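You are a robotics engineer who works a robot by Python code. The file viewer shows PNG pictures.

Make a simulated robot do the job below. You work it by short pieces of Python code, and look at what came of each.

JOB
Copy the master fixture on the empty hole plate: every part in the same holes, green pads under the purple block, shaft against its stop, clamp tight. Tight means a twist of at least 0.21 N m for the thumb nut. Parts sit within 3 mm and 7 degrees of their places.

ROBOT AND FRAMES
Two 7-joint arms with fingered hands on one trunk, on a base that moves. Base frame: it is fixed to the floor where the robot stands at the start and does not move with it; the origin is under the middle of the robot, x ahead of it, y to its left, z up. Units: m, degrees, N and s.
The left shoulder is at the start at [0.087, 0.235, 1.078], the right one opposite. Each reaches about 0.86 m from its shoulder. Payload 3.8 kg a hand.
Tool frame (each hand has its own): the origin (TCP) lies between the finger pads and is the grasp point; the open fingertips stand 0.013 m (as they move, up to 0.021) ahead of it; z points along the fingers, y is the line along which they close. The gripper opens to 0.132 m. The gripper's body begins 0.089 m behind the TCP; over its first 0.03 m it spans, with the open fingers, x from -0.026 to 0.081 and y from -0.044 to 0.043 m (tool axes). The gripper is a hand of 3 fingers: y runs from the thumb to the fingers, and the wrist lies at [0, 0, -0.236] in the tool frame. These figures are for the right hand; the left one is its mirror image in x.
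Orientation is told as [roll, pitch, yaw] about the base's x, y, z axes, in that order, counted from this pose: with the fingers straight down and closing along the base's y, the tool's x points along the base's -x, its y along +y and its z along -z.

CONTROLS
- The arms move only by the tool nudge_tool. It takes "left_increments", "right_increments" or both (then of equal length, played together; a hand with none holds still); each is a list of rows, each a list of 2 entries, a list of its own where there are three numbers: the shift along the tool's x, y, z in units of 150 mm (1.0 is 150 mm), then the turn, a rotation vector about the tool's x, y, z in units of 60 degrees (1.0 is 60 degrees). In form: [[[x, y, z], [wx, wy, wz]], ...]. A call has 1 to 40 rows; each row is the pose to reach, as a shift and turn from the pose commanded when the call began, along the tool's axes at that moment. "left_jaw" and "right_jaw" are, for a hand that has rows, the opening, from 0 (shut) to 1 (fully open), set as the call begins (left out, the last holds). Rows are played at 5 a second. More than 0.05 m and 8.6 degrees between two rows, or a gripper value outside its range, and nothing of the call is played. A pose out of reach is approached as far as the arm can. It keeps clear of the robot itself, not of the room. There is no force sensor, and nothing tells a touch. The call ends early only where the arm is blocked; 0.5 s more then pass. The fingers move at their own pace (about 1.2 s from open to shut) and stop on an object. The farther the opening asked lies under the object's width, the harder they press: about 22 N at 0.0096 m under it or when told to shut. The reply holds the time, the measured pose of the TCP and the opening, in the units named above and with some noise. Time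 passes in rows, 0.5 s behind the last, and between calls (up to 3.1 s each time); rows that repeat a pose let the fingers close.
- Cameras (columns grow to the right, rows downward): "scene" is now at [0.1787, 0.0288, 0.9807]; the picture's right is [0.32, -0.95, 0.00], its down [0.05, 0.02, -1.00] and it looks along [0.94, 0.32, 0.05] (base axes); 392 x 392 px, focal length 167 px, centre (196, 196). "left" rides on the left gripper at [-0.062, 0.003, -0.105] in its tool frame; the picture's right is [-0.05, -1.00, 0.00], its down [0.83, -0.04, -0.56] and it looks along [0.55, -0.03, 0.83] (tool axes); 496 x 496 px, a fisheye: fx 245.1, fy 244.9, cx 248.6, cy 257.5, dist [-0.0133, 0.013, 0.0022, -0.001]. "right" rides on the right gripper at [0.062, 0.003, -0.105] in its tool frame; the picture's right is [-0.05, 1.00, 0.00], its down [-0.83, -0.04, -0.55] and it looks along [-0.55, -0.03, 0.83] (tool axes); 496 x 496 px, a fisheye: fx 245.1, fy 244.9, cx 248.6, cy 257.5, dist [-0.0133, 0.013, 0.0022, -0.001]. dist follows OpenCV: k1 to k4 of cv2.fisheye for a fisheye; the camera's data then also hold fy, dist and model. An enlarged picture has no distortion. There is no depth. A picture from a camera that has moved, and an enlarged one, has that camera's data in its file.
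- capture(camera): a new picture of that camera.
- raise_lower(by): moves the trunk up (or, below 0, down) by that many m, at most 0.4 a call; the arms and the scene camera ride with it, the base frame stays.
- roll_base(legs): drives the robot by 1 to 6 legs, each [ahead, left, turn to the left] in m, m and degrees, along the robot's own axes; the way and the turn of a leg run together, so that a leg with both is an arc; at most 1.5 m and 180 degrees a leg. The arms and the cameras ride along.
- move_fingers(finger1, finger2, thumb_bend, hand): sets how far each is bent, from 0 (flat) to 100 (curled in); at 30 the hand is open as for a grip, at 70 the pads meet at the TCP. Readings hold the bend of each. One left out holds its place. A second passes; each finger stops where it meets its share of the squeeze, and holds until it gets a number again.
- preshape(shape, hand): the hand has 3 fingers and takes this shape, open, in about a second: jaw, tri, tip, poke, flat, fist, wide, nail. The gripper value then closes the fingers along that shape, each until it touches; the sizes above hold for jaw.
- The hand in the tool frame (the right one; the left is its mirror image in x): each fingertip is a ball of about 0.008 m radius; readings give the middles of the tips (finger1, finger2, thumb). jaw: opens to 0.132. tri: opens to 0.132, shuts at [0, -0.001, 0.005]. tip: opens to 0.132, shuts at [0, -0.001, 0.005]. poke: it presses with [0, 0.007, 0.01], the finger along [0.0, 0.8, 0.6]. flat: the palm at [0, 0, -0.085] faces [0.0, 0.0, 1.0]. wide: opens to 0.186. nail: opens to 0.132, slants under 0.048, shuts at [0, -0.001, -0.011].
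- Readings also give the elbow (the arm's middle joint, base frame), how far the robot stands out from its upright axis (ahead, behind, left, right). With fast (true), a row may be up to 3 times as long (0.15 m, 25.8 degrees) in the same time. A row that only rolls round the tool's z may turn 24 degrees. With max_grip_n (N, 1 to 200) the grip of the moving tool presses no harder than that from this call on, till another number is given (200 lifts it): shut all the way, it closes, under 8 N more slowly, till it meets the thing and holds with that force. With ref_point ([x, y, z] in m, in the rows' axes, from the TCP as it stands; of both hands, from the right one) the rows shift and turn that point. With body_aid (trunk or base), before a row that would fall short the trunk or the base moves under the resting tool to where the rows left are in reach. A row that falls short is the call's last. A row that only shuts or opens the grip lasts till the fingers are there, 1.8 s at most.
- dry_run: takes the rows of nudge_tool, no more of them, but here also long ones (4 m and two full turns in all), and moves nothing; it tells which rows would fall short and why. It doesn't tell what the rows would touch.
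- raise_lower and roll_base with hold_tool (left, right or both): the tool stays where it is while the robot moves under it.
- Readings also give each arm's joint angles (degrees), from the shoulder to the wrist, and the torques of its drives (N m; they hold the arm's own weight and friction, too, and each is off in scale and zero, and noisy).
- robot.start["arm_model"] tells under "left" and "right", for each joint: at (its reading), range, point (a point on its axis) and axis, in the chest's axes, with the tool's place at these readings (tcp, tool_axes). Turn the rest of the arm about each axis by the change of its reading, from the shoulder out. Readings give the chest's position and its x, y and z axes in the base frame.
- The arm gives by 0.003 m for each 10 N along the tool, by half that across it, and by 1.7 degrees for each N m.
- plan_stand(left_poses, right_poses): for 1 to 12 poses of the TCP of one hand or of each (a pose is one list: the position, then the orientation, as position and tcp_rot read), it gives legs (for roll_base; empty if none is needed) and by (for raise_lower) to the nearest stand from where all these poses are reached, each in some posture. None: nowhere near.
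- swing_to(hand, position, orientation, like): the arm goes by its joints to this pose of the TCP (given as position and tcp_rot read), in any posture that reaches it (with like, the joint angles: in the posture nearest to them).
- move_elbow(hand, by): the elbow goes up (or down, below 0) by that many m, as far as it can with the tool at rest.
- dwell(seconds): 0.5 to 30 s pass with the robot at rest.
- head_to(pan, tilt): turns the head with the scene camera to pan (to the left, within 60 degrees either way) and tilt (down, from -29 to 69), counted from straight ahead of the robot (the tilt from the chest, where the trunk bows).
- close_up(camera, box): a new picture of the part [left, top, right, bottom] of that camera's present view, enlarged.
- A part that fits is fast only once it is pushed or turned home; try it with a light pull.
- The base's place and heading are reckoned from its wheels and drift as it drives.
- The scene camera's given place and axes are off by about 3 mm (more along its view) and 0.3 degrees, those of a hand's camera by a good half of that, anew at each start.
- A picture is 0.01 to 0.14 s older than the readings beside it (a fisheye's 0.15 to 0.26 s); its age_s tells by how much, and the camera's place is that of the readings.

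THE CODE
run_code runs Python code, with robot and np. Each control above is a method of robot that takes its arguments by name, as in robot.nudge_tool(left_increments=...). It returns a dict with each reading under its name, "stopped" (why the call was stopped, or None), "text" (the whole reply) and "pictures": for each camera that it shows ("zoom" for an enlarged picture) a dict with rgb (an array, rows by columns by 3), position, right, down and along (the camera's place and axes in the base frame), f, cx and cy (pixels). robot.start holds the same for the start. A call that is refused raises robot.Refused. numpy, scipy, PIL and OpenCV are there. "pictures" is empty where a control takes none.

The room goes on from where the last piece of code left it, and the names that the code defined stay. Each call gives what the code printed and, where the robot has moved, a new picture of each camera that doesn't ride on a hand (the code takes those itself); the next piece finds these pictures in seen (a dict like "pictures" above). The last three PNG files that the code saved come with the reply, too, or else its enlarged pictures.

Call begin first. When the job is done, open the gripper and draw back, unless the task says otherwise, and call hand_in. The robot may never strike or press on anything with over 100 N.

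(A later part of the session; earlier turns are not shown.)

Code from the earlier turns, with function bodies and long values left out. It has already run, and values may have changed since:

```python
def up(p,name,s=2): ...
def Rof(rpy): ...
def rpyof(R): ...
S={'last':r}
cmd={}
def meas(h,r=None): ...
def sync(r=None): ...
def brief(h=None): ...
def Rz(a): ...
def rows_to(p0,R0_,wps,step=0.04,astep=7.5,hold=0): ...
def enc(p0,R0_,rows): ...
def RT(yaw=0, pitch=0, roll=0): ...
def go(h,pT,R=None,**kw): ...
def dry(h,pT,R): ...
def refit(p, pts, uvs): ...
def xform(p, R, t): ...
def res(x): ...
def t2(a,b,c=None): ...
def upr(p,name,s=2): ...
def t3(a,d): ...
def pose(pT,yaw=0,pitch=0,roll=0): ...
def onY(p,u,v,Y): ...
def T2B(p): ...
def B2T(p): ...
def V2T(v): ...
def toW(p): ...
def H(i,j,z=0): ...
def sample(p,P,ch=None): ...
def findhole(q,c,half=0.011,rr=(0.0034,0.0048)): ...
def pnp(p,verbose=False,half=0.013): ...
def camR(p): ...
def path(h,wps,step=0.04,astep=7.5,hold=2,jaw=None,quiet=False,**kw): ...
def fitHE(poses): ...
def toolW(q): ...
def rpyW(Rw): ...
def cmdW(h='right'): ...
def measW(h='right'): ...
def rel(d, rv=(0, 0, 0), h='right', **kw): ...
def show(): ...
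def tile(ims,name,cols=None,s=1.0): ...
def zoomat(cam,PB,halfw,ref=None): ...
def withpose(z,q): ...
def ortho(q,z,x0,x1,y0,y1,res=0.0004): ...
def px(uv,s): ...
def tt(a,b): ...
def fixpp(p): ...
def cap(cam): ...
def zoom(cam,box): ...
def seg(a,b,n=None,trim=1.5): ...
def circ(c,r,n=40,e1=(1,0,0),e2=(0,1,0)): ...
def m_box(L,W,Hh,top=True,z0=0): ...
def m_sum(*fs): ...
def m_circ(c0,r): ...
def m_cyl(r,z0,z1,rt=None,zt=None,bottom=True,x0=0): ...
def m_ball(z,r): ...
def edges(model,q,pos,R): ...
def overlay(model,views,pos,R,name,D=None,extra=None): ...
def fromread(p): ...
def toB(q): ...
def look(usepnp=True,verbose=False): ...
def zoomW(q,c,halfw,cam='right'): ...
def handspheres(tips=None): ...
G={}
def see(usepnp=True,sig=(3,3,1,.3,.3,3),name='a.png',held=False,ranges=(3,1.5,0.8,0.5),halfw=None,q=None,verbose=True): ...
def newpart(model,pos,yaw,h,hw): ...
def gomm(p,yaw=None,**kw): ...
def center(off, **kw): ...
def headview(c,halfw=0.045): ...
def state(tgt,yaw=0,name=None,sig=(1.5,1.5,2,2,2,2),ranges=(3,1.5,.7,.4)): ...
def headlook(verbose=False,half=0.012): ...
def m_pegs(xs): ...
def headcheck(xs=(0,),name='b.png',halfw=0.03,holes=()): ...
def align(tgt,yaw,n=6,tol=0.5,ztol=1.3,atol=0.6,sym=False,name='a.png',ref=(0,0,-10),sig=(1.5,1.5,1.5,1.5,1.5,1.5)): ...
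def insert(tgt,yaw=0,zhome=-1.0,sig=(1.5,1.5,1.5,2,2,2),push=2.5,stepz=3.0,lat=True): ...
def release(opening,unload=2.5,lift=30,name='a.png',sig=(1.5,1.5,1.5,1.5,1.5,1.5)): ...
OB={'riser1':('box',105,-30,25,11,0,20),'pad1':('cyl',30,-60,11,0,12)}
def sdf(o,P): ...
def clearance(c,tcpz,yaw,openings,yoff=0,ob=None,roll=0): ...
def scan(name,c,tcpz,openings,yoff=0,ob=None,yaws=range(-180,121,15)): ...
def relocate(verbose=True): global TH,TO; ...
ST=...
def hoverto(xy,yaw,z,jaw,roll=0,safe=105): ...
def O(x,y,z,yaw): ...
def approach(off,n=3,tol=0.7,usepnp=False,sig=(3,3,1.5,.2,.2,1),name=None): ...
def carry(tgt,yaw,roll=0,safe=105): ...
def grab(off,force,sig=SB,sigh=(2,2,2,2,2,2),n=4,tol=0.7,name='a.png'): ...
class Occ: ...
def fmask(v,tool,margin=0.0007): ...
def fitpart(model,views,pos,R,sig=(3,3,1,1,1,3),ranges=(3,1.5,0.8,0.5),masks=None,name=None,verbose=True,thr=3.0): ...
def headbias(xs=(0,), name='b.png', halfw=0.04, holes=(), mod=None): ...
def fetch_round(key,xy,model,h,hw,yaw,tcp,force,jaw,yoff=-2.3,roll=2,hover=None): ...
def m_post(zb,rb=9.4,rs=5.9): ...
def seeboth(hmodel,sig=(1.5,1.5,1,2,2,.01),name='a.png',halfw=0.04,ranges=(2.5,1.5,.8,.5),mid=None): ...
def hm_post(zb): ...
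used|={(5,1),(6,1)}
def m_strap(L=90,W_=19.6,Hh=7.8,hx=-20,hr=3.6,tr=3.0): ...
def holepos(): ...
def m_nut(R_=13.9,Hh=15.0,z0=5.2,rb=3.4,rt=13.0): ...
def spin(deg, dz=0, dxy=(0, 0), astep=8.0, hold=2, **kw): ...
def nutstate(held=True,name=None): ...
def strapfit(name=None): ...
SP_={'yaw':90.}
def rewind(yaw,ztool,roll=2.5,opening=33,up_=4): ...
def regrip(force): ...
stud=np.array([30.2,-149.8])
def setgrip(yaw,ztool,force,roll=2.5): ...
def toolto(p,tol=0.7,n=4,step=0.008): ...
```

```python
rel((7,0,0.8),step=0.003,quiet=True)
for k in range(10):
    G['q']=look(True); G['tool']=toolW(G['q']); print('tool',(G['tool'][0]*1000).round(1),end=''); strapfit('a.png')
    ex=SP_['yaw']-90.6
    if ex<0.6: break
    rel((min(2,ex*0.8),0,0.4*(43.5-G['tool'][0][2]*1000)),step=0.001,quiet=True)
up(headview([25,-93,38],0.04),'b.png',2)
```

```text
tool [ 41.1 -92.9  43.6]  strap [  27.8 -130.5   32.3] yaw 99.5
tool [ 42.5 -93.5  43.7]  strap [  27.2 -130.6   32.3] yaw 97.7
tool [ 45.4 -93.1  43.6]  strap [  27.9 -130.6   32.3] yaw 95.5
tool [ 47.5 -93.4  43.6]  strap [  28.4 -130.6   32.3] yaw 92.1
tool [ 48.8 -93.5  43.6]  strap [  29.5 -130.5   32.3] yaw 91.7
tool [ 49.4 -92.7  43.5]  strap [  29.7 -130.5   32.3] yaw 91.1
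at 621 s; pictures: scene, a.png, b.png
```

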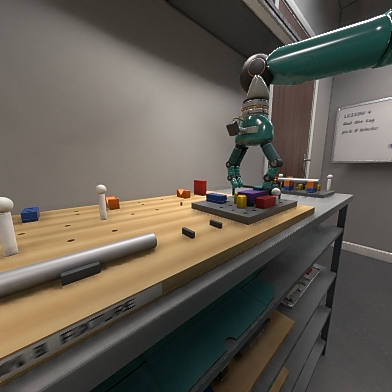

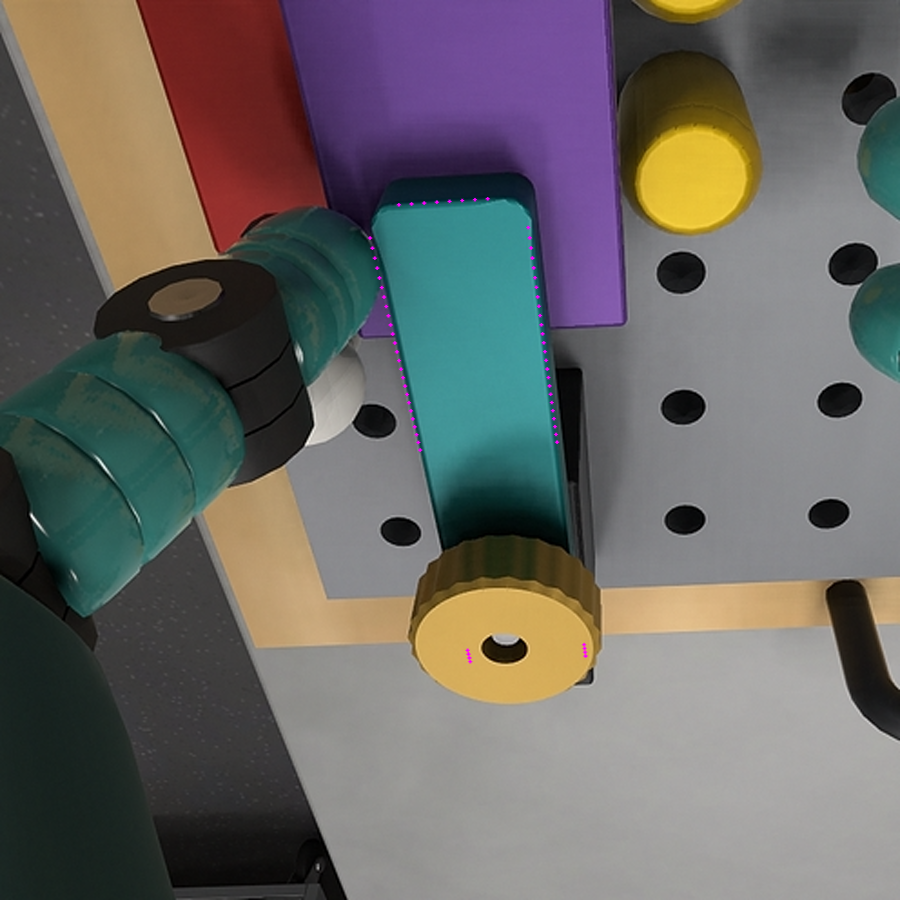

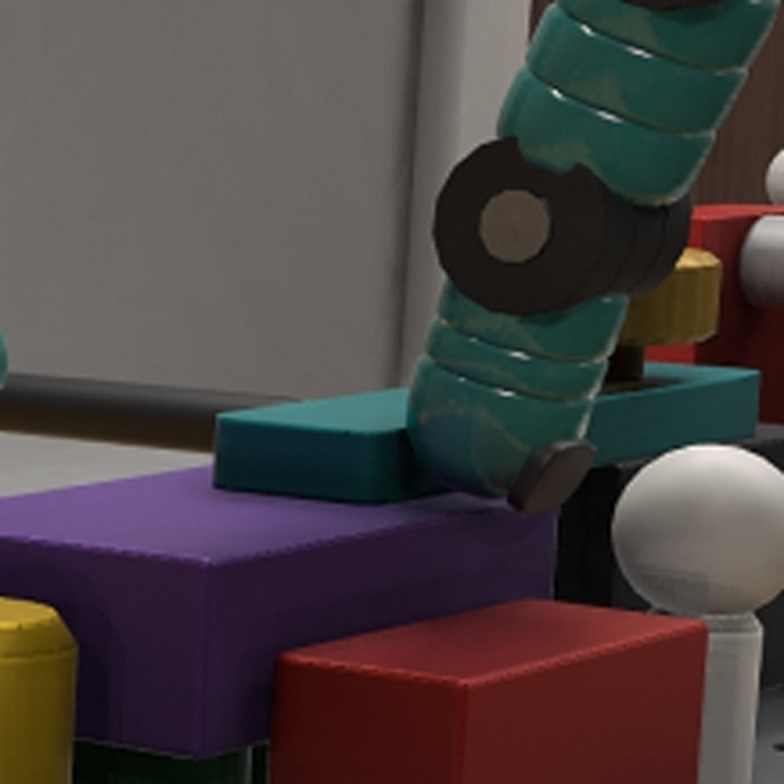

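```python
rel((-4,0,1),quiet=True,hold=0); rel((0,0,55),step=0.012,quiet=True)
OB['nut']=('cyl',30.2,-150,14.3,40,56)
def fetch_box(key,xy,model,h,hw,tcp,force,jaw,yaw=0,hover=None,safe=110):
    ST.pop(key,None); c=clearance(xy,tcp-16,yaw,(16,jaw),0,ST); print('clearance',c); assert c[0]>3
    newpart(model,[*xy,-16],0,h,hw)
    hoverto(xy,yaw,hover or h+18,jaw,safe=safe)
    see(False,sig=(4,4,2,.2,.2,2),ranges=(5,3,1.5,.8,.5),name=None)
    grab(O(-0.4,-0.6,tcp,yaw),force,name='c.png')
    rel((0,0,8),step=0.002,quiet=True)
    see(False,held=True,sig=(2,2,2,2,2,2),name=None)
MB=m_box(49.7,21.85,19.85)
print(clearance((105,-120),17,0,(16,32),0,OB))
fetch_box('blue2',(286,314),MB,20,42,17,18,38)
carry((105,-120,30),0,safe=110)
align([105,-120,13.5],0,name='a.png',tol=0.7,atol=0.7)
b=headbias((-15,15),holes=[(90,-120,0),(120,-120,0)],halfw=0.045)
```

```text
(13.1, 'pin32')
clearance (57.1, 'handle')
right W [284.5 312.3  38.7] err [-1.5 -1.7  0.7] deg [-0.3  0.1  0.1] open 0.0376
  part [284.53 313.74 -16.31] rpy [ 0.01  0.03 -0.03] n 133 in 1.00 med 0.04
  tool [284.5 312.3  38.7] [-0.3   0.1   0.11] grid n 0  tool-part mm [-0.  -1.5 55. ]
  approach err [-0.3 -0.  -1.8] meas-cmd z -0.5
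  approach err [ 0.5  0.7 -0.9] meas-cmd z -0.6
  approach err [0.2 0.5 0.5] meas-cmd z 0.6
right W [286.2 314.4   2.8] err [0.5 0.3 0.6] deg [-0.3  0.2  0.1] open 0.0174
[[0.012, 0.018, 0.005], [-0.0119, 0.0179, 0.0048], [0.0012, -0.0153, 0.0037]]
  part [286.55 316.24 -14.53] rpy [0.01 0.05 0.27] n 118 in 0.88 med 0.09
  tool [286.2 314.4   2.8] [-0.3   0.2   0.11] grid n 0  tool-part mm [-0.4 -1.9 17.4]
  part [285.29 314.5   -7.83] rpy [-1.16 -0.66  0.36] n 122 in 0.91 med 0.05
  tool [284.8 313.1   9.3] [-0.3   0.2   0.11] grid n 0  tool-part mm [-0.5 -1.4 17.2]
  opening 0.0175
  part [287.03 315.74  -0.17] rpy [-1.58 -0.52  0.31] n 122 in 0.95 med 0.04
  tool [286.5 314.5  17. ] [-0.3   0.2   0.11] grid n 0  tool-part mm [-0.5 -1.2 17.2]
right W [ 104.2 -122.7   48.5] err [-0.2 -1.3  1.3] deg [-0.3  0.2  0.1] open 0.0174
 it 0 err mm [  1.04   1.43 -16.93] deg [ 1.36  0.33 -0.41] grid 16
 it 1 err mm [0.83 0.24 0.58] deg [-0.23  0.2   0.13] grid 12
 it 2 err mm [ 0.05 -0.7   0.41] deg [-0.34  0.25  0.13] grid 12
  head shift [-0.09 -0.2   0.58] along ray 0.67 rest [0.04 0.03 0.02] bias [-0.28  0.01  0.62]
at 642 s; pictures: scene, c.png, a.png, b.png
```

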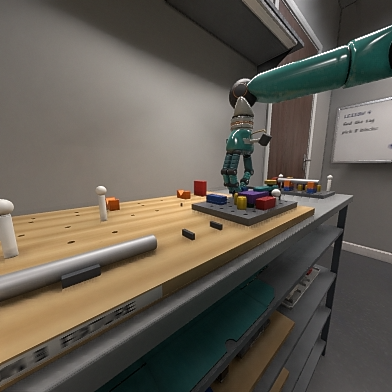

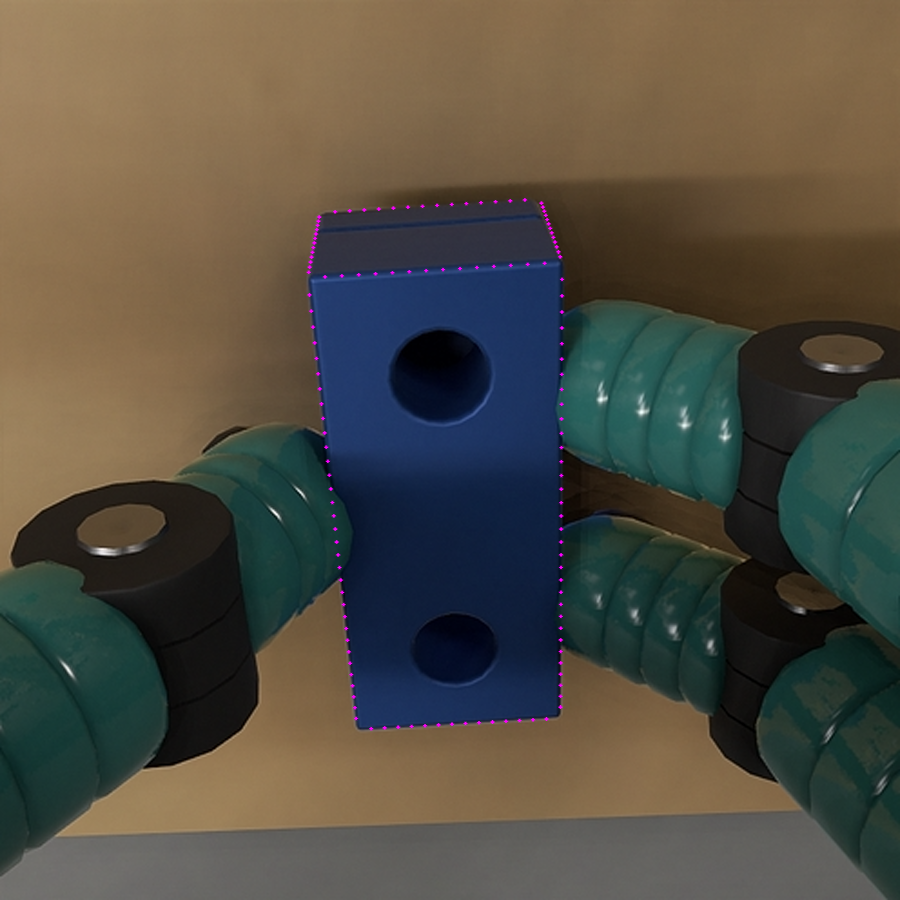

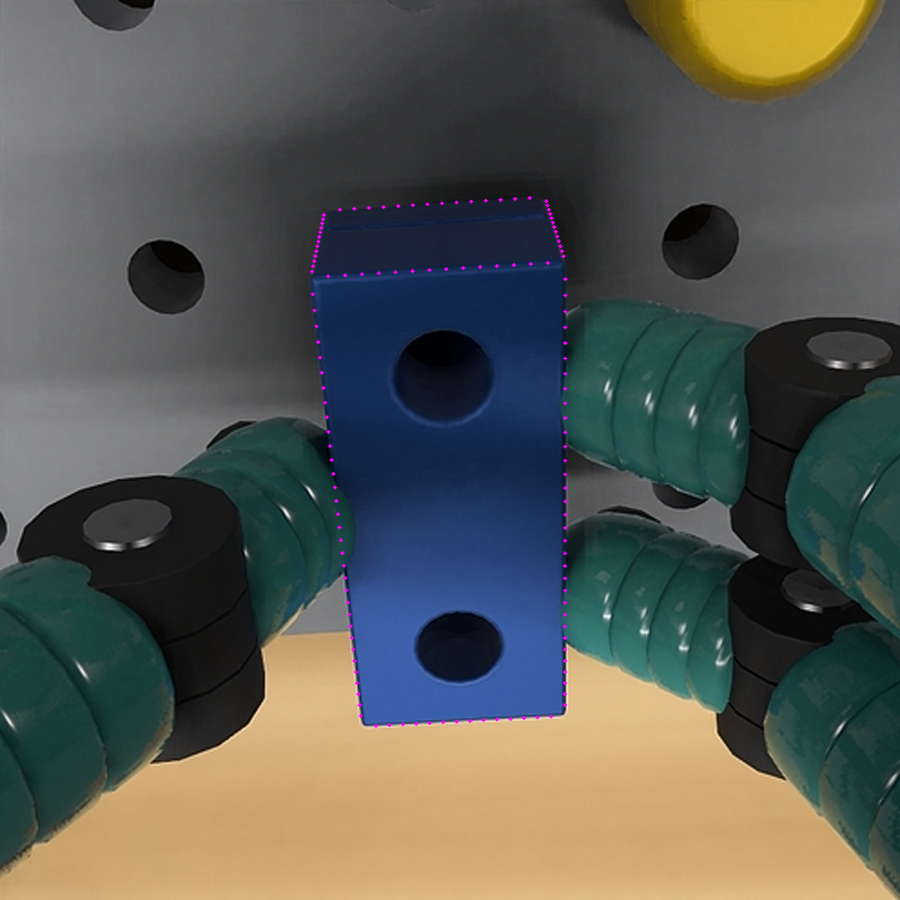

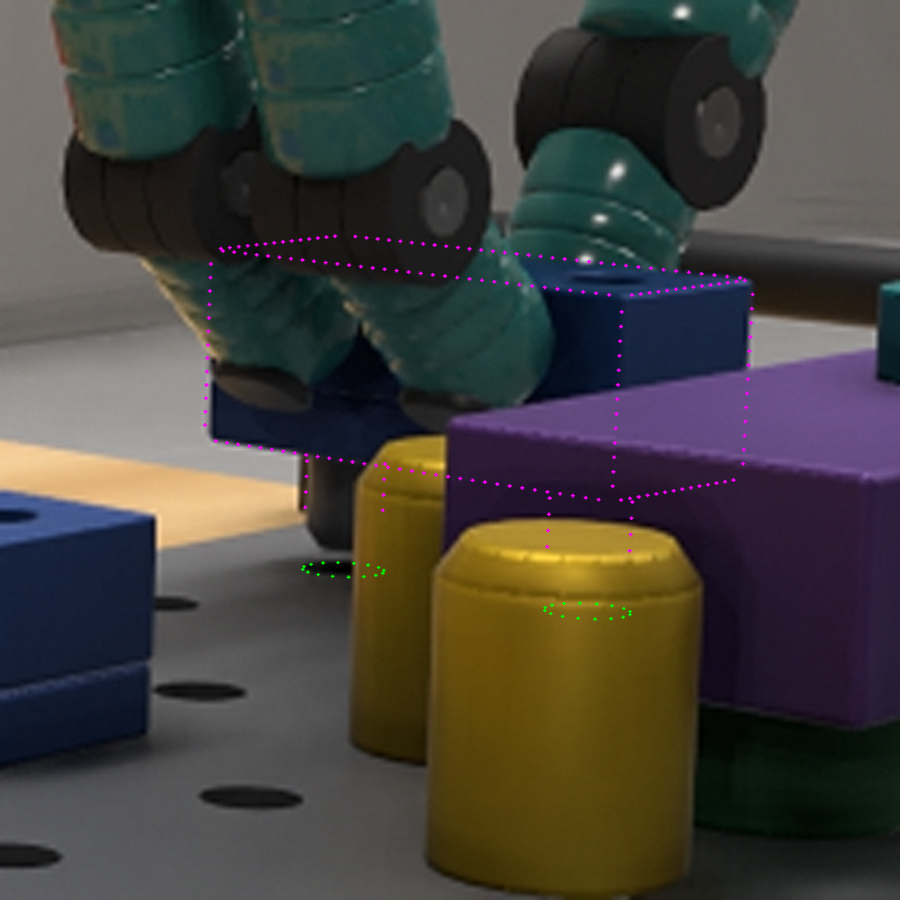

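```python
tgt=np.array([105,-120,0])-b
align(tgt+[0,0,13],0,name=None,tol=0.6,atol=0.9)
left=insert(tgt,0,zhome=0,push=2.5)
assert abs(left)<1.5
release(32,sig=(2,2,2,.5,.5,1),name='c.png',lift=35); used|={(4,3),(4,4)}; OB['riser2']=('box',105,-120,25,11,0,20)
R2=(G['pos']*1000,G['R'])
def m_vee(L=49.7,W_=21.85,Hh=25.8,flat=9.5):
    base=m_box(L,W_,Hh,top=flat)
    return m_sum(base,lambda c:[seg((s*(L/2-flat),-W_/2,Hh),(s*(L/2-flat),W_/2,Hh)) for s in(-1,1)])
ST.pop('or1'); newpart(m_vee(),[285,-60,-16],0,26,42); print(clearance((285,-60),2,0,(16,36),0,ST))
hoverto((285,-60),0,44,36,safe=100)
see(False,sig=(4,4,2,.2,.2,2),ranges=(5,3,1.5,.8,.5))
```

```text
it 0 err mm [ 0.31 -0.75 -0.71] deg [-0.46  0.25  0.12] grid 12
 it 1 err mm [-0.64 -0.02 -0.62] deg [-0.52  0.25  0.12] grid 12
 it 2 err mm [-0.48 -0.13 -0.51] deg [-0.58  0.21  0.13] grid 12
  part-tgt [ 0.44  0.04 13.55] rpy [ 0.6 -0.2 -0.1] tool-part [-0.7 -1.4 17.2] tool-cmd [-0.3  0.1 -0.3] grid 12 tq [7.46, 7.55, 5.98, -1.44]
  part-tgt [ 0.46 -0.11 11.02] rpy [ 0.6 -0.3 -0.1] tool-part [-0.7 -1.4 17.3] tool-cmd [-0.2 -0.1  0.2] grid 12 tq [7.22, 7.16, 6.56, -1.26]
  part-tgt [-0.15  0.53  6.8 ] rpy [ 0.4 -0.1 -0. ] tool-part [-0.6 -1.2 17.2] tool-cmd [-0.5  0.7 -1.1] grid 11 tq [8.22, 6.59, 6.57, -1.29]
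  part-tgt [-0.39  0.36  5.35] rpy [ 0.3 -0.5 -0. ] tool-part [-0.7 -1.2 17.1] tool-cmd [-0.9  0.8  0.4] grid 10 tq [6.98, 7.04, 6.05, -1.33]
  part-tgt [-0.32  0.18  2.33] rpy [ 0.4 -0.2 -0.1] tool-part [-0.7 -1.3 17.1] tool-cmd [-0.9  0.7  0.4] grid 10 tq [7.03, 7.42, 6.46, -1.1]
  part-tgt [-0.31  0.17  0.36] rpy [ 0.1 -0.1 -0. ] tool-part [-0.5 -1.2 16.8] tool-cmd [-0.9  0.8  1.1] grid 9 tq [6.39, 6.6, 5.02, -1.07]
  part-tgt [-0.32  0.15  0.4 ] rpy [-0.   0.  -0.1] tool-part [-0.5 -1.1 16.6] tool-cmd [-1.   0.9  2.3] grid 9 tq [6.14, 6.4, 4.8, -1.38]
 end: left 0.4 load 2.6 slip 0.6
  part [ 105.15 -120.      0.28] rpy [-0.01  0.09 -0.17] n 133 in 0.93 med 0.04
  tool [ 104.2 -121.3   50.6] [ 0.96  0.31 -0.44] grid n 15  tool-part mm [-1.  -1.3 50.3]
(-3.7, 'stop')
right W [281.9 -59.7  45.7] err [-3.1  0.3  1.7] deg [-0.2  0.  -0.1] open 0.0353
  part [285.35 -61.64 -14.53] rpy [ 0.    0.   -0.03] n 114 in 0.88 med 0.04
  tool [281.9 -59.7  45.7] [-0.2   0.   -0.09] grid n 0  tool-part mm [-3.5  1.9 60.3]
at 656 s; pictures: scene, c.png, a.png
```

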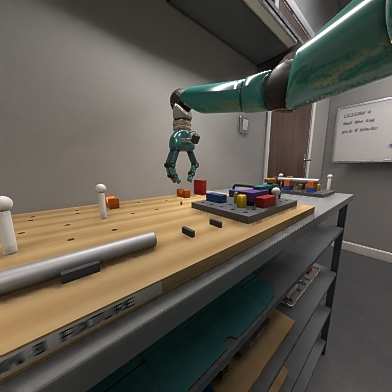

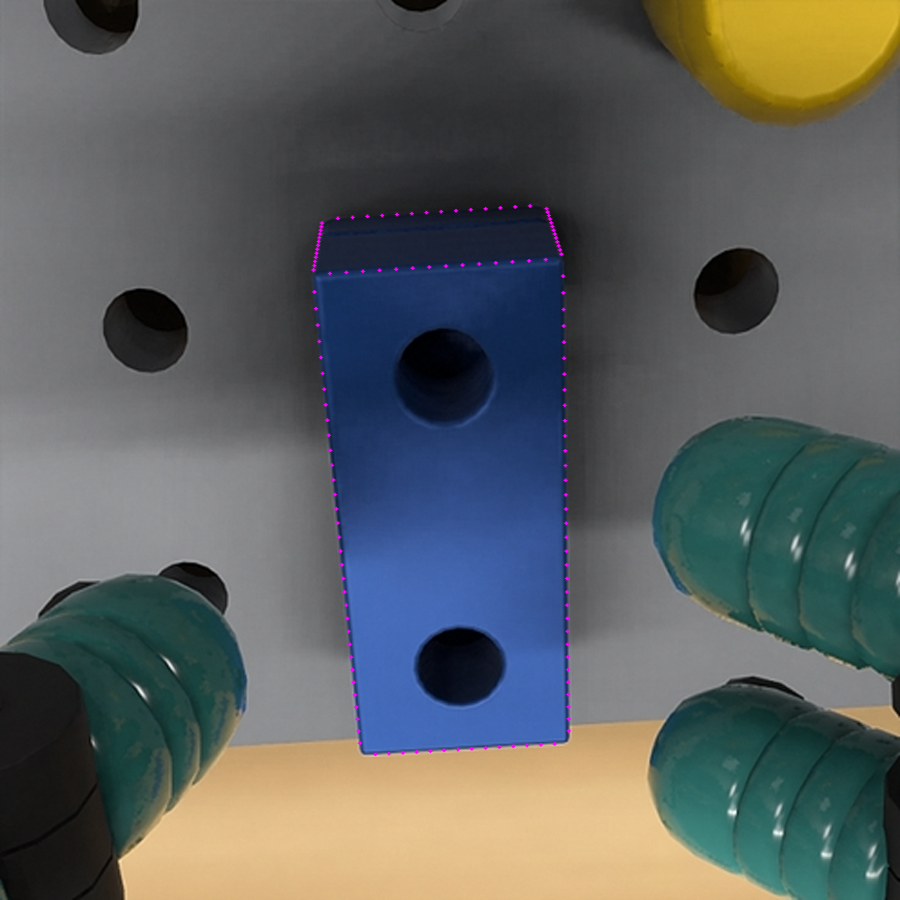

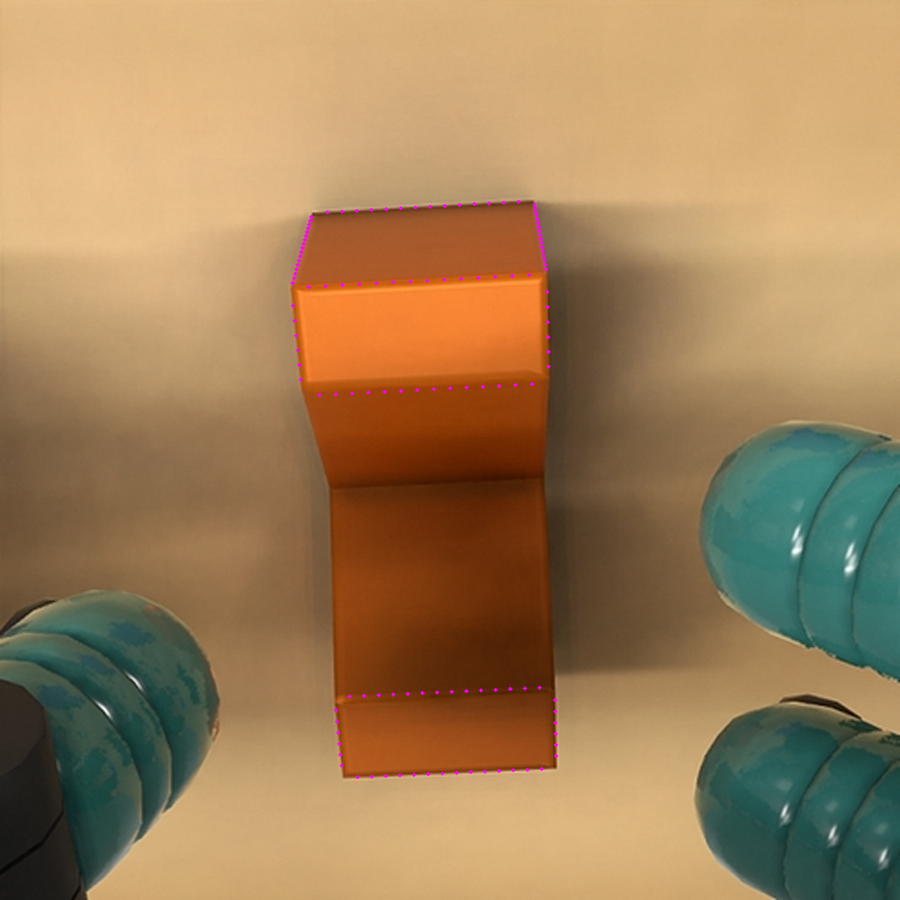

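```python
MV=m_vee(49.7,21.85,25.8,8.7)
print(clearance((105,-120),41,-90,(45,60),0,OB),clearance((105,-30),41,-90,(45,60),0,OB))
fetch_box('or1',(285.3,-61),MV,26,42,21,12,62,yaw=-90,hover=46,safe=85)
carry((105.1,-120,50),-90,safe=105)
align([105.1,-120,34],0,name='a.png',tol=0.7,atol=0.7)
b=headbias((-15,15),holes=[(90.1,-120,20),(120.1,-120,20)],halfw=0.045)
```

```text
(8.5, 'strap') (8.9, 'riser1')
clearance (42.7, 'stop')
right W [284.6 -62.5  48.2] err [-0.7 -1.5  2.2] deg [-0.1 -0.1  0.1] open 0.0617
  part [285.88 -60.29 -14.02] rpy [-0.01 -0.01 -0.13] n 139 in 0.88 med 0.03
  tool [284.6 -62.5  48.2] [  0.1   -0.1  -89.89] grid n 0  tool-part mm [-1.3 -2.2 62.2]
  approach err [ 0.1  3.3 -1.9] meas-cmd z -1.0
  approach err [ 0.9 -0.3 -0.6] meas-cmd z -0.9
  approach err [ 0.6 -0.8 -0.3] meas-cmd z -1.3
  approach err [-0.2  0.1 -0.2] meas-cmd z -0.8
right W [283.7 -60.9   6.1] err [-1.1  0.2 -1. ] deg [0.  0.  0.3] open 0.0455
[[0.0122, 0.031, 0.0048], [-0.013, 0.031, 0.0051], [-0.0002, -0.031, 0.0045]]
  part [284.72 -61.32 -13.88] rpy [-0.03 -0.    0.26] n 124 in 0.90 med 0.05
  tool [283.7 -60.9   6.1] [  0.     0.   -89.69] grid n 0  tool-part mm [-1.   0.4 20. ]
  part [284.97 -61.48  -5.98] rpy [0.08 0.42 0.15] n 119 in 0.93 med 0.04
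  tool [284.2 -61.1  13.7] [  0.     0.   -89.69] grid n 0  tool-part mm [-0.8  0.4 19.7]
  opening 0.0456
  part [285.43 -61.71   2.76] rpy [0.09 0.48 0.08] n 121 in 0.89 med 0.07
  tool [284.7 -61.3  22.5] [  0.     0.   -89.69] grid n 0  tool-part mm [-0.8  0.4 19.8]
right W [ 102.3 -119.5   68.5] err [-2.1  0.1 -1.2] deg [-0.1 -0.   0.3] open 0.0456
 it 0 err mm [  2.78  -1.86 -14.7 ] deg [-0.09 -0.87 -0.05] grid 14
 it 1 err mm [ 0.73 -1.27 -1.54] deg [-1.    0.65  0.01] grid 15
 it 2 err mm [-0.73  0.05 -0.05] deg [-0.39  0.23 -0.09] grid 15
 it 3 err mm [-0.59  0.45 -0.24] deg [-0.45  0.42 -0.08] grid 14
 it 4 err mm [0.81 0.63 0.08] deg [-0.42  0.39 -0.08] grid 15
 it 5 err mm [ 0.22 -0.24  0.53] deg [-0.41  0.39 -0.1 ] grid 15
  head shift [-0.56 -0.3  -1.19] along ray -1.49 rest [-0.18 -0.14  0.07] bias [-0.11 -0.73 -1.3 ]
at 676 s; pictures: scene, c.png, a.png, b.png
```

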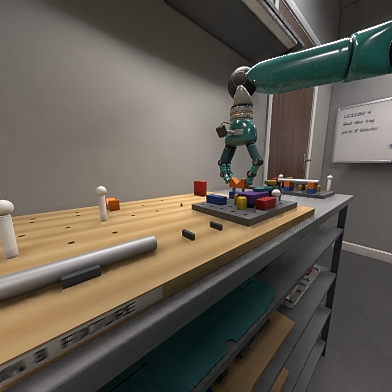

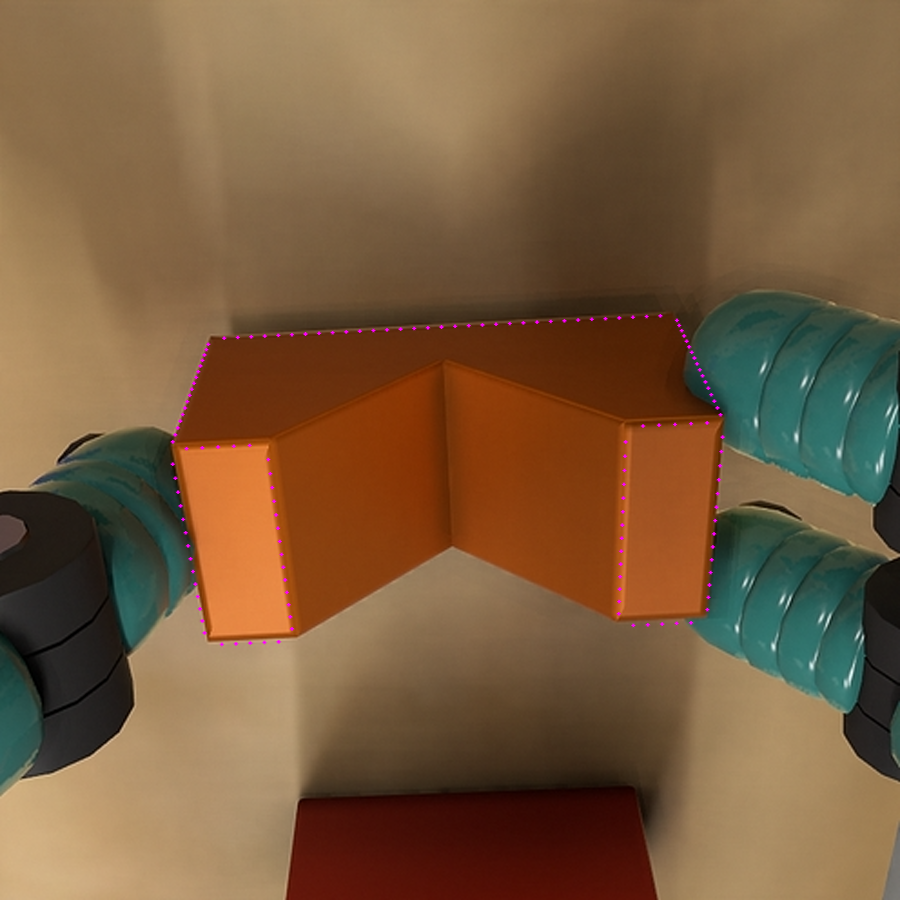

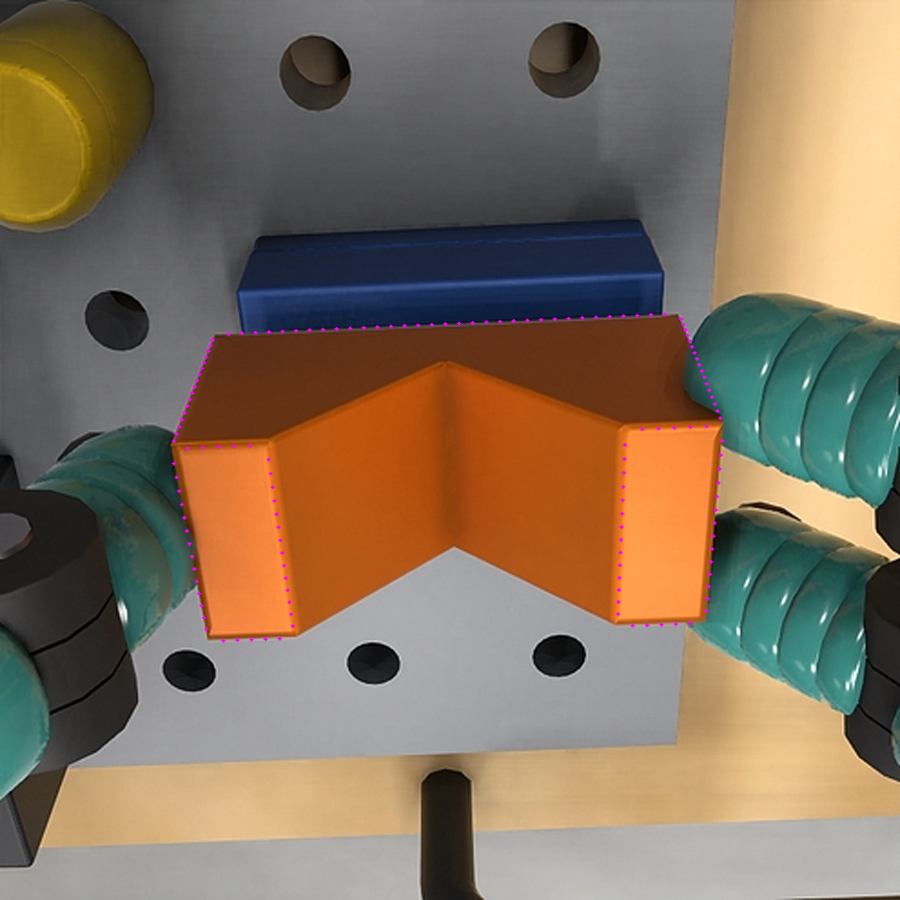

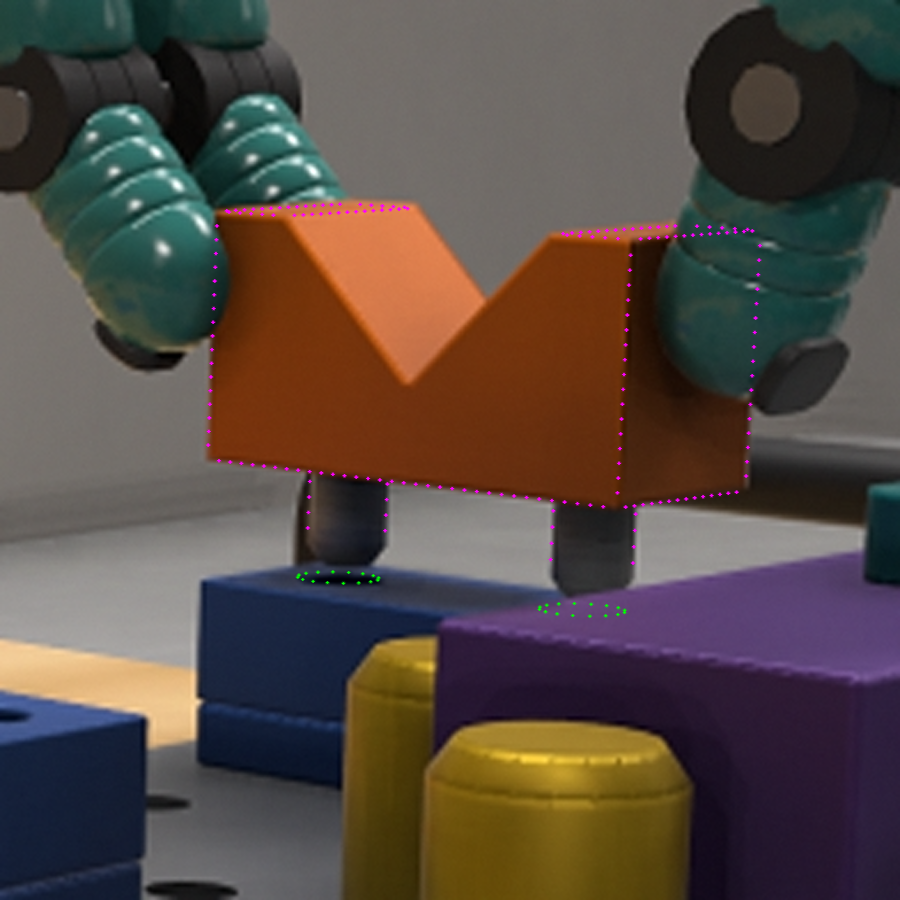

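```python
tgt=np.array([105.15,-120,20])-b
align(tgt+[0,0,12.6],0,name=None,tol=0.55,atol=0.9)
left=insert(tgt,0,zhome=0,push=2.5)
assert abs(left)<1.5
release(58,sig=(2,2,2,.5,.5,1),name=None,lift=35); OB['v2']=('box',105,-120,25,11,0,46)
hv=headview([105,-120,30],0.045); up(hv,'d.png')
fetch_box('or2',(286,163),MV,26,42,21,12,62,yaw=-90,hover=46,safe=100)
carry((105.2,-30.2,50),-90,safe=112)
align([105.2,-30.2,34.5],0,name=None,tol=0.8,atol=0.7)
b=headbias((-15,15),holes=[(90.2,-30.2,20),(120.2,-30.2,20)],halfw=0.045)
```

```text
it 0 err mm [0.38 0.5  0.43] deg [-0.41  0.42 -0.09] grid 15
 it 1 err mm [0.29 0.55 0.24] deg [-0.4   0.44 -0.07] grid 15
 it 2 err mm [-0.33 -0.26 -0.5 ] deg [-0.38  0.43 -0.09] grid 14
  part-tgt [ 0.24  0.18 13.08] rpy [ 0.4 -0.4  0.1] tool-part [-0.5  0.4 20.2] tool-cmd [-1.9  1.2 -0.4] grid 15 tq [6.98, 6.07, 5.91, -1.39]
  part-tgt [ 0.03 -0.33  9.85] rpy [ 0.4 -0.4  0.1] tool-part [-0.5  0.4 20.2] tool-cmd [-2.   0.8 -0.6] grid 15 tq [6.81, 6.27, 6.12, -1.37]
  part-tgt [ 0.63 -0.61  7.34] rpy [ 1.3 -0.1 -0. ] tool-part [-0.7  0.  19.9] tool-cmd [-1.6 -0.  -0.4] grid 15 tq [6.52, 6.75, 6.39, -1.69]
  part-tgt [0.71 0.05 5.48] rpy [ 1. -0. -0.] tool-part [-0.6  0.2 19.8] tool-cmd [-1.1  0.6  0.6] grid 15 tq [7.79, 5.62, 6.82, -1.6]
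  part-tgt [0.55 0.03 1.85] rpy [ 0.3  0.3 -0.1] tool-part [-0.5  0.6 19.7] tool-cmd [-0.9  1.  -0.1] grid 15 tq [7.16, 6.99, 6.73, -0.96]
  part-tgt [ 0.13  0.52 -0.26] rpy [ 0.7  0.  -0.1] tool-part [-0.7  0.4 19.6] tool-cmd [-1.3  1.2  0.6] grid 15 tq [6.7, 5.4, 5.72, -0.98]
  part-tgt [ 0.12  0.55 -0.22] rpy [ 0.7 -0.  -0. ] tool-part [-0.8  0.4 19.4] tool-cmd [-1.4  1.5  1.3] grid 14 tq [6.09, 5.82, 4.52, -0.47]
  part-tgt [ 0.15  0.55 -0.25] rpy [ 0.7 -0.1 -0. ] tool-part [-0.8  0.4 19.1] tool-cmd [-1.3  1.7  2.1] grid 14 tq [5.66, 5.26, 4.31, -0.8]
  part-tgt [ 0.15  0.54 -0.24] rpy [ 0.8 -0.1  0. ] tool-part [-0.9  0.4 19.1] tool-cmd [-1.3  1.9  3.1] grid 14 tq [5.71, 5.25, 4.25, -0.53]
 end: left -0.2 load 3.4 slip 1.1
  part [ 105.39 -119.56   21.19] rpy [ 0.78 -0.05 -0.06] n 143 in 0.96 med 0.05
  tool [ 104.7 -119.4   76.3] [ -0.01  -0.86 -89.72] grid n 16  tool-part mm [-0.7  0.1 55.1]
clearance (24.6, 'post1')
right W [284.3 163.6  47.1] err [-1.7  0.6  1.1] deg [-0.1 -0.1  0.2] open 0.0616
  part [285.02 162.95 -14.11] rpy [-0.01 -0.02 -0.02] n 138 in 0.87 med 0.02
  tool [284.3 163.6  47.1] [  0.1   -0.1  -89.79] grid n 0  tool-part mm [-0.7  0.6 61.2]
  approach err [-0.1 -1.4  1.2] meas-cmd z 1.3
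  approach err [-0.2  0.8  0.6] meas-cmd z 2.5
  approach err [0.  1.  0.5] meas-cmd z 2.9
  approach err [ 0.2 -0.4 -0.6] meas-cmd z 2.2
right W [286.6 163.8   7.1] err [0.4 0.9 2.1] deg [-0.1 -0.1  0.3] open 0.0454
[[0.0113, 0.0315, 0.0051], [-0.0123, 0.031, 0.005], [0.0004, -0.0309, 0.0034]]
  part [286.95 163.72 -13.  ] rpy [-0.06 -0.08  0.02] n 128 in 0.84 med 0.06
  tool [286.6 163.8   7.1] [  0.1   -0.1  -89.69] grid n 0  tool-part mm [-0.4  0.  20.1]
  part [285.22 163.47  -6.71] rpy [ 0.98 -0.45  0.03] n 129 in 0.93 med 0.06
  tool [284.7 163.2  13.3] [  0.1   -0.   -89.79] grid n 0  tool-part mm [-0.5 -0.3 20. ]
  opening 0.0454
  part [285.88 160.98  -0.18] rpy [ 0.23 -0.5   0.08] n 124 in 0.92 med 0.07
  tool [285.4 161.   19.5] [  0.1   -0.   -89.79] grid n 0  tool-part mm [-0.5 -0.  19.7]
right W [102.9 -29.3  69.2] err [-1.9  0.9 -0.5] deg [-0.1 -0.1  0.3] open 0.0453
 it 0 err mm [  2.65  -2.   -14.05] deg [-0.33  0.05 -0.21] grid 10
 it 1 err mm [-0.58 -0.82 -1.17] deg [-0.8   0.19 -0.23] grid 10
 it 2 err mm [-0.57  0.06  0.33] deg [0.09 0.19 0.25] grid 10
  head shift [-0.72 -0.31 -1.35] along ray -1.70 rest [-0.14 -0.14  0.07] bias [-0.1  -0.83 -1.49]
at 706 s; pictures: scene, d.png, c.png, b.png
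```

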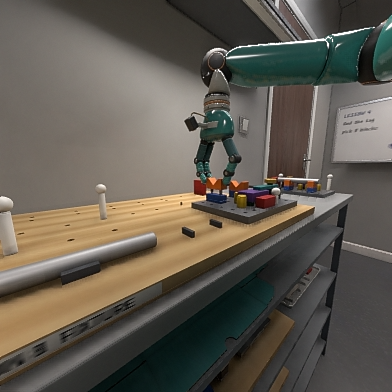

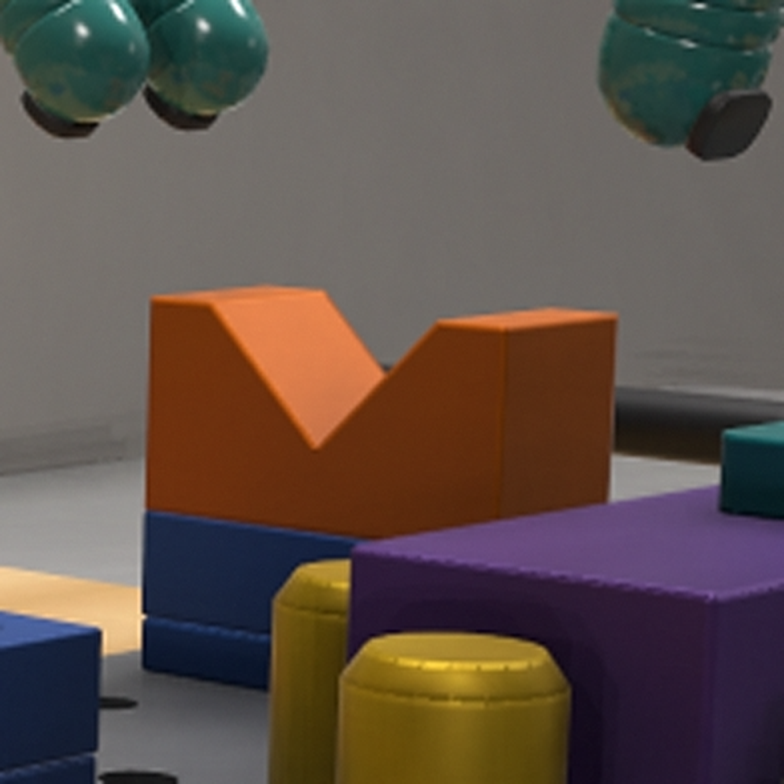

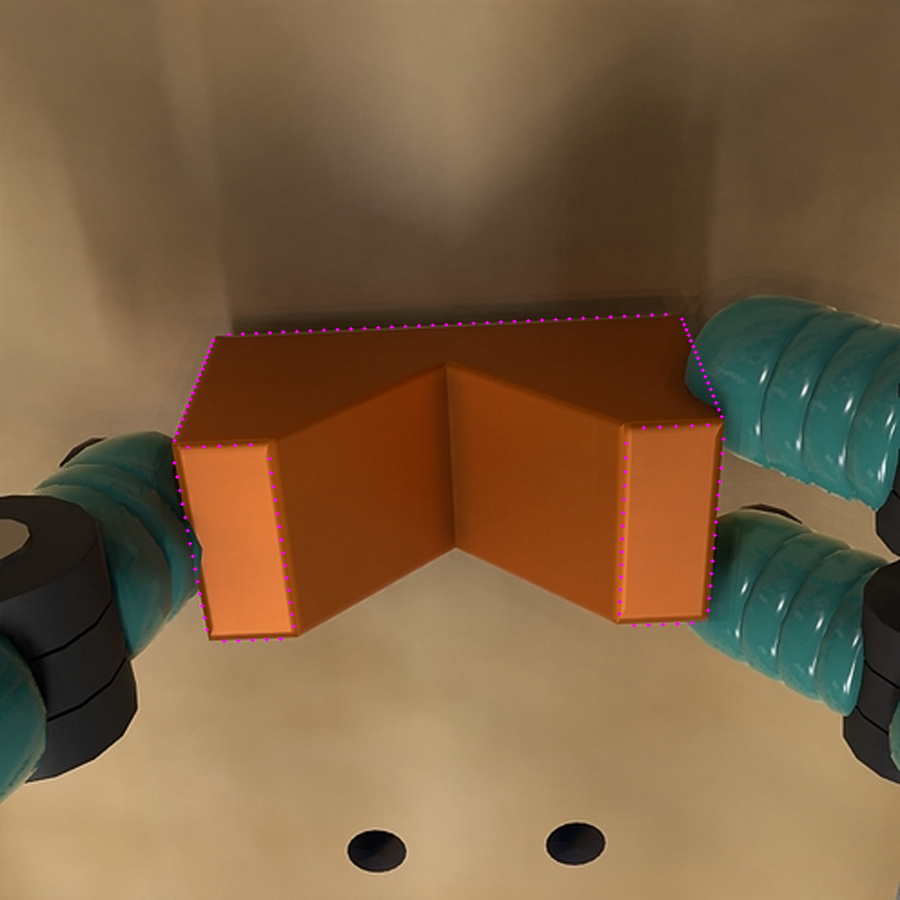

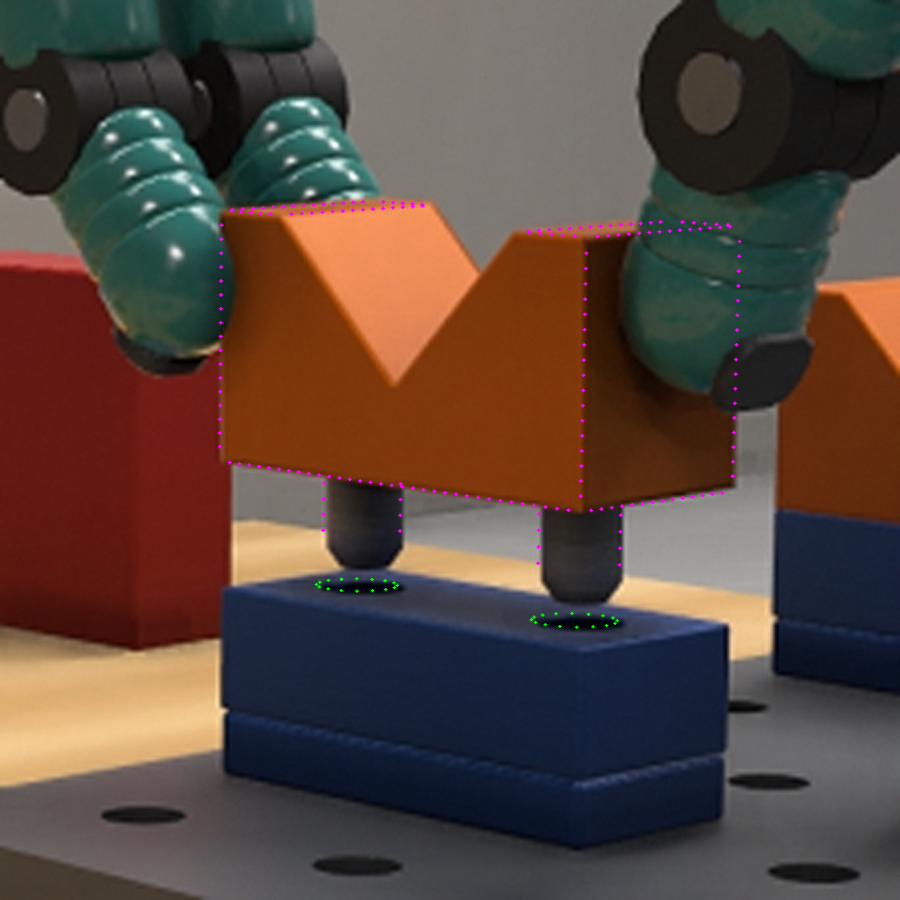

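```python
tgt=np.array([105.05,-30.3,20])-b
align(tgt+[0,0,12.6],0,name=None,tol=0.55,atol=0.9)
left=insert(tgt,0,zhome=0,push=2.5)
assert abs(left)<1.5
release(58,sig=(2,2,2,.5,.5,1),name=None,lift=35); OB['v1']=('box',105,-30,25,11,0,46)
up(headview([105,-30,30],0.045),'b.png',1.6)
scan('post62',(60,-180),64,(10,22),-2.5,OB)
scan('post00',(0,0),64,(10,22),-2.5,OB)
o=dict(OB); o['post62']=('cyl',60,-180,9.5,0,70)
for z in (48,51): scan('stop',(105,-180),z,(16,30),0,o,[0,-180])
print(ST)
```

```text
it 0 err mm [-0.65  0.78 -0.06] deg [0.09 0.17 0.26] grid 10
 it 1 err mm [-0.47  0.77 -0.9 ] deg [0.11 0.2  0.19] grid 10
 it 2 err mm [-0.48  0.86 -0.69] deg [0.14 0.11 0.21] grid 10
 it 3 err mm [ 0.26  0.18 -0.44] deg [0.13 0.1  0.21] grid 10
  part-tgt [-0.25 -0.14 13.05] rpy [-0.1 -0.1 -0.2] tool-part [-0.5  0.1 20.1] tool-cmd [-1.5  0.9 -0.3] grid 10 tq [8.79, 5.4, 6.14, -1.21]
  part-tgt [-0.14 -0.46  9.65] rpy [-0.1  0.1 -0.3] tool-part [-0.4  0.2 20.1] tool-cmd [-1.4  0.6 -0.7] grid 10 tq [8.89, 4.42, 6.41, -1.14]
  part-tgt [0.26 0.36 7.16] rpy [-0.2 -0.  -0.2] tool-part [-0.5  0.2 20. ] tool-cmd [-1.   1.2 -0.2] grid 10 tq [8.17, 4.88, 5.67, -0.7]
  part-tgt [-0.06 -0.07  4.11] rpy [-0.1  0.  -0.2] tool-part [-0.5  0.1 20. ] tool-cmd [-1.3  0.9 -0.2] grid 10 tq [8.3, 4.76, 6.1, -1.6]
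  part-tgt [0.59 0.62 1.41] rpy [-0.1 -0.1 -0.2] tool-part [-0.5  0.1 20.1] tool-cmd [-0.7  1.5  0.1] grid 11 tq [8.49, 4.84, 5.91, -1.29]
  part-tgt [ 0.3   0.31 -0.39] rpy [ 0.1 -0.1 -0.2] tool-part [-0.5  0.  20. ] tool-cmd [-0.7  1.4  0.7] grid 11 tq [8.52, 4.78, 6.07, -1.38]
  part-tgt [ 0.36  0.5  -0.62] rpy [ 0.6  0.  -0.3] tool-part [-0.5 -0.1 19.9] tool-cmd [-0.5  1.6  1.3] grid 11 tq [8.07, 4.96, 5.21, -0.81]
  part-tgt [-0.11  0.08 -0.69] rpy [ 1.   0.  -0.3] tool-part [-0.5 -0.3 19.8] tool-cmd [-0.9  1.2  2.1] grid 11 tq [7.26, 5.1, 4.73, -0.83]
  part-tgt [-0.3  -0.04 -0.57] rpy [ 1.  -0.2 -0.3] tool-part [-0.7 -0.3 19.6] tool-cmd [-1.3  1.   3.1] grid 10 tq [6.33, 5.12, 3.97, -0.65]
 end: left -0.6 load 3.4 slip 0.4
  part [104.67 -29.84  20.88] rpy [ 1.   -0.12 -0.34] n 143 in 0.93 med 0.05
  tool [104.8 -30.8  74.7] [ -0.24  -0.96 -90.29] grid n 10  tool-part mm [ 0.1 -0.9 53.8]
post62 -180:9 -165:4 -150:0 -135:-1 -120:0 -105:4 -90:9 -75:14 -60:14 -45:10 -30:7 -15:3 0:1 15:-0 30:2 45:5 60:1 75:-0 90:1 105:3 120:7
post00 -180:27 -165:27 -150:28 -135:27 -120:27 -105:27 -90:27 -75:28 -60:30 -45:32 -30:33 -15:30 0:27 15:26 30:27 45:27 60:28 75:29 90:32 105:34 120:31
stop 0:9 -180:9
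stop 0:11 -180:11
{'stop': ('box', 285, -135, 25, 10, -16, 39), 'post1': ('cyl', 191, 203, 10, -16, 54), 'post2': ('cyl', 111, 319, 10, -16, 54), 'handle': ('box', 151, 372, 55, 6, -16, 30), 'plate': ('box', 60, -90, 80, 110, -16, 0), 'shaft': ('box', 20, 259, 11, 80, -16, 8)}
at 718 s; pictures: scene, b.png
```

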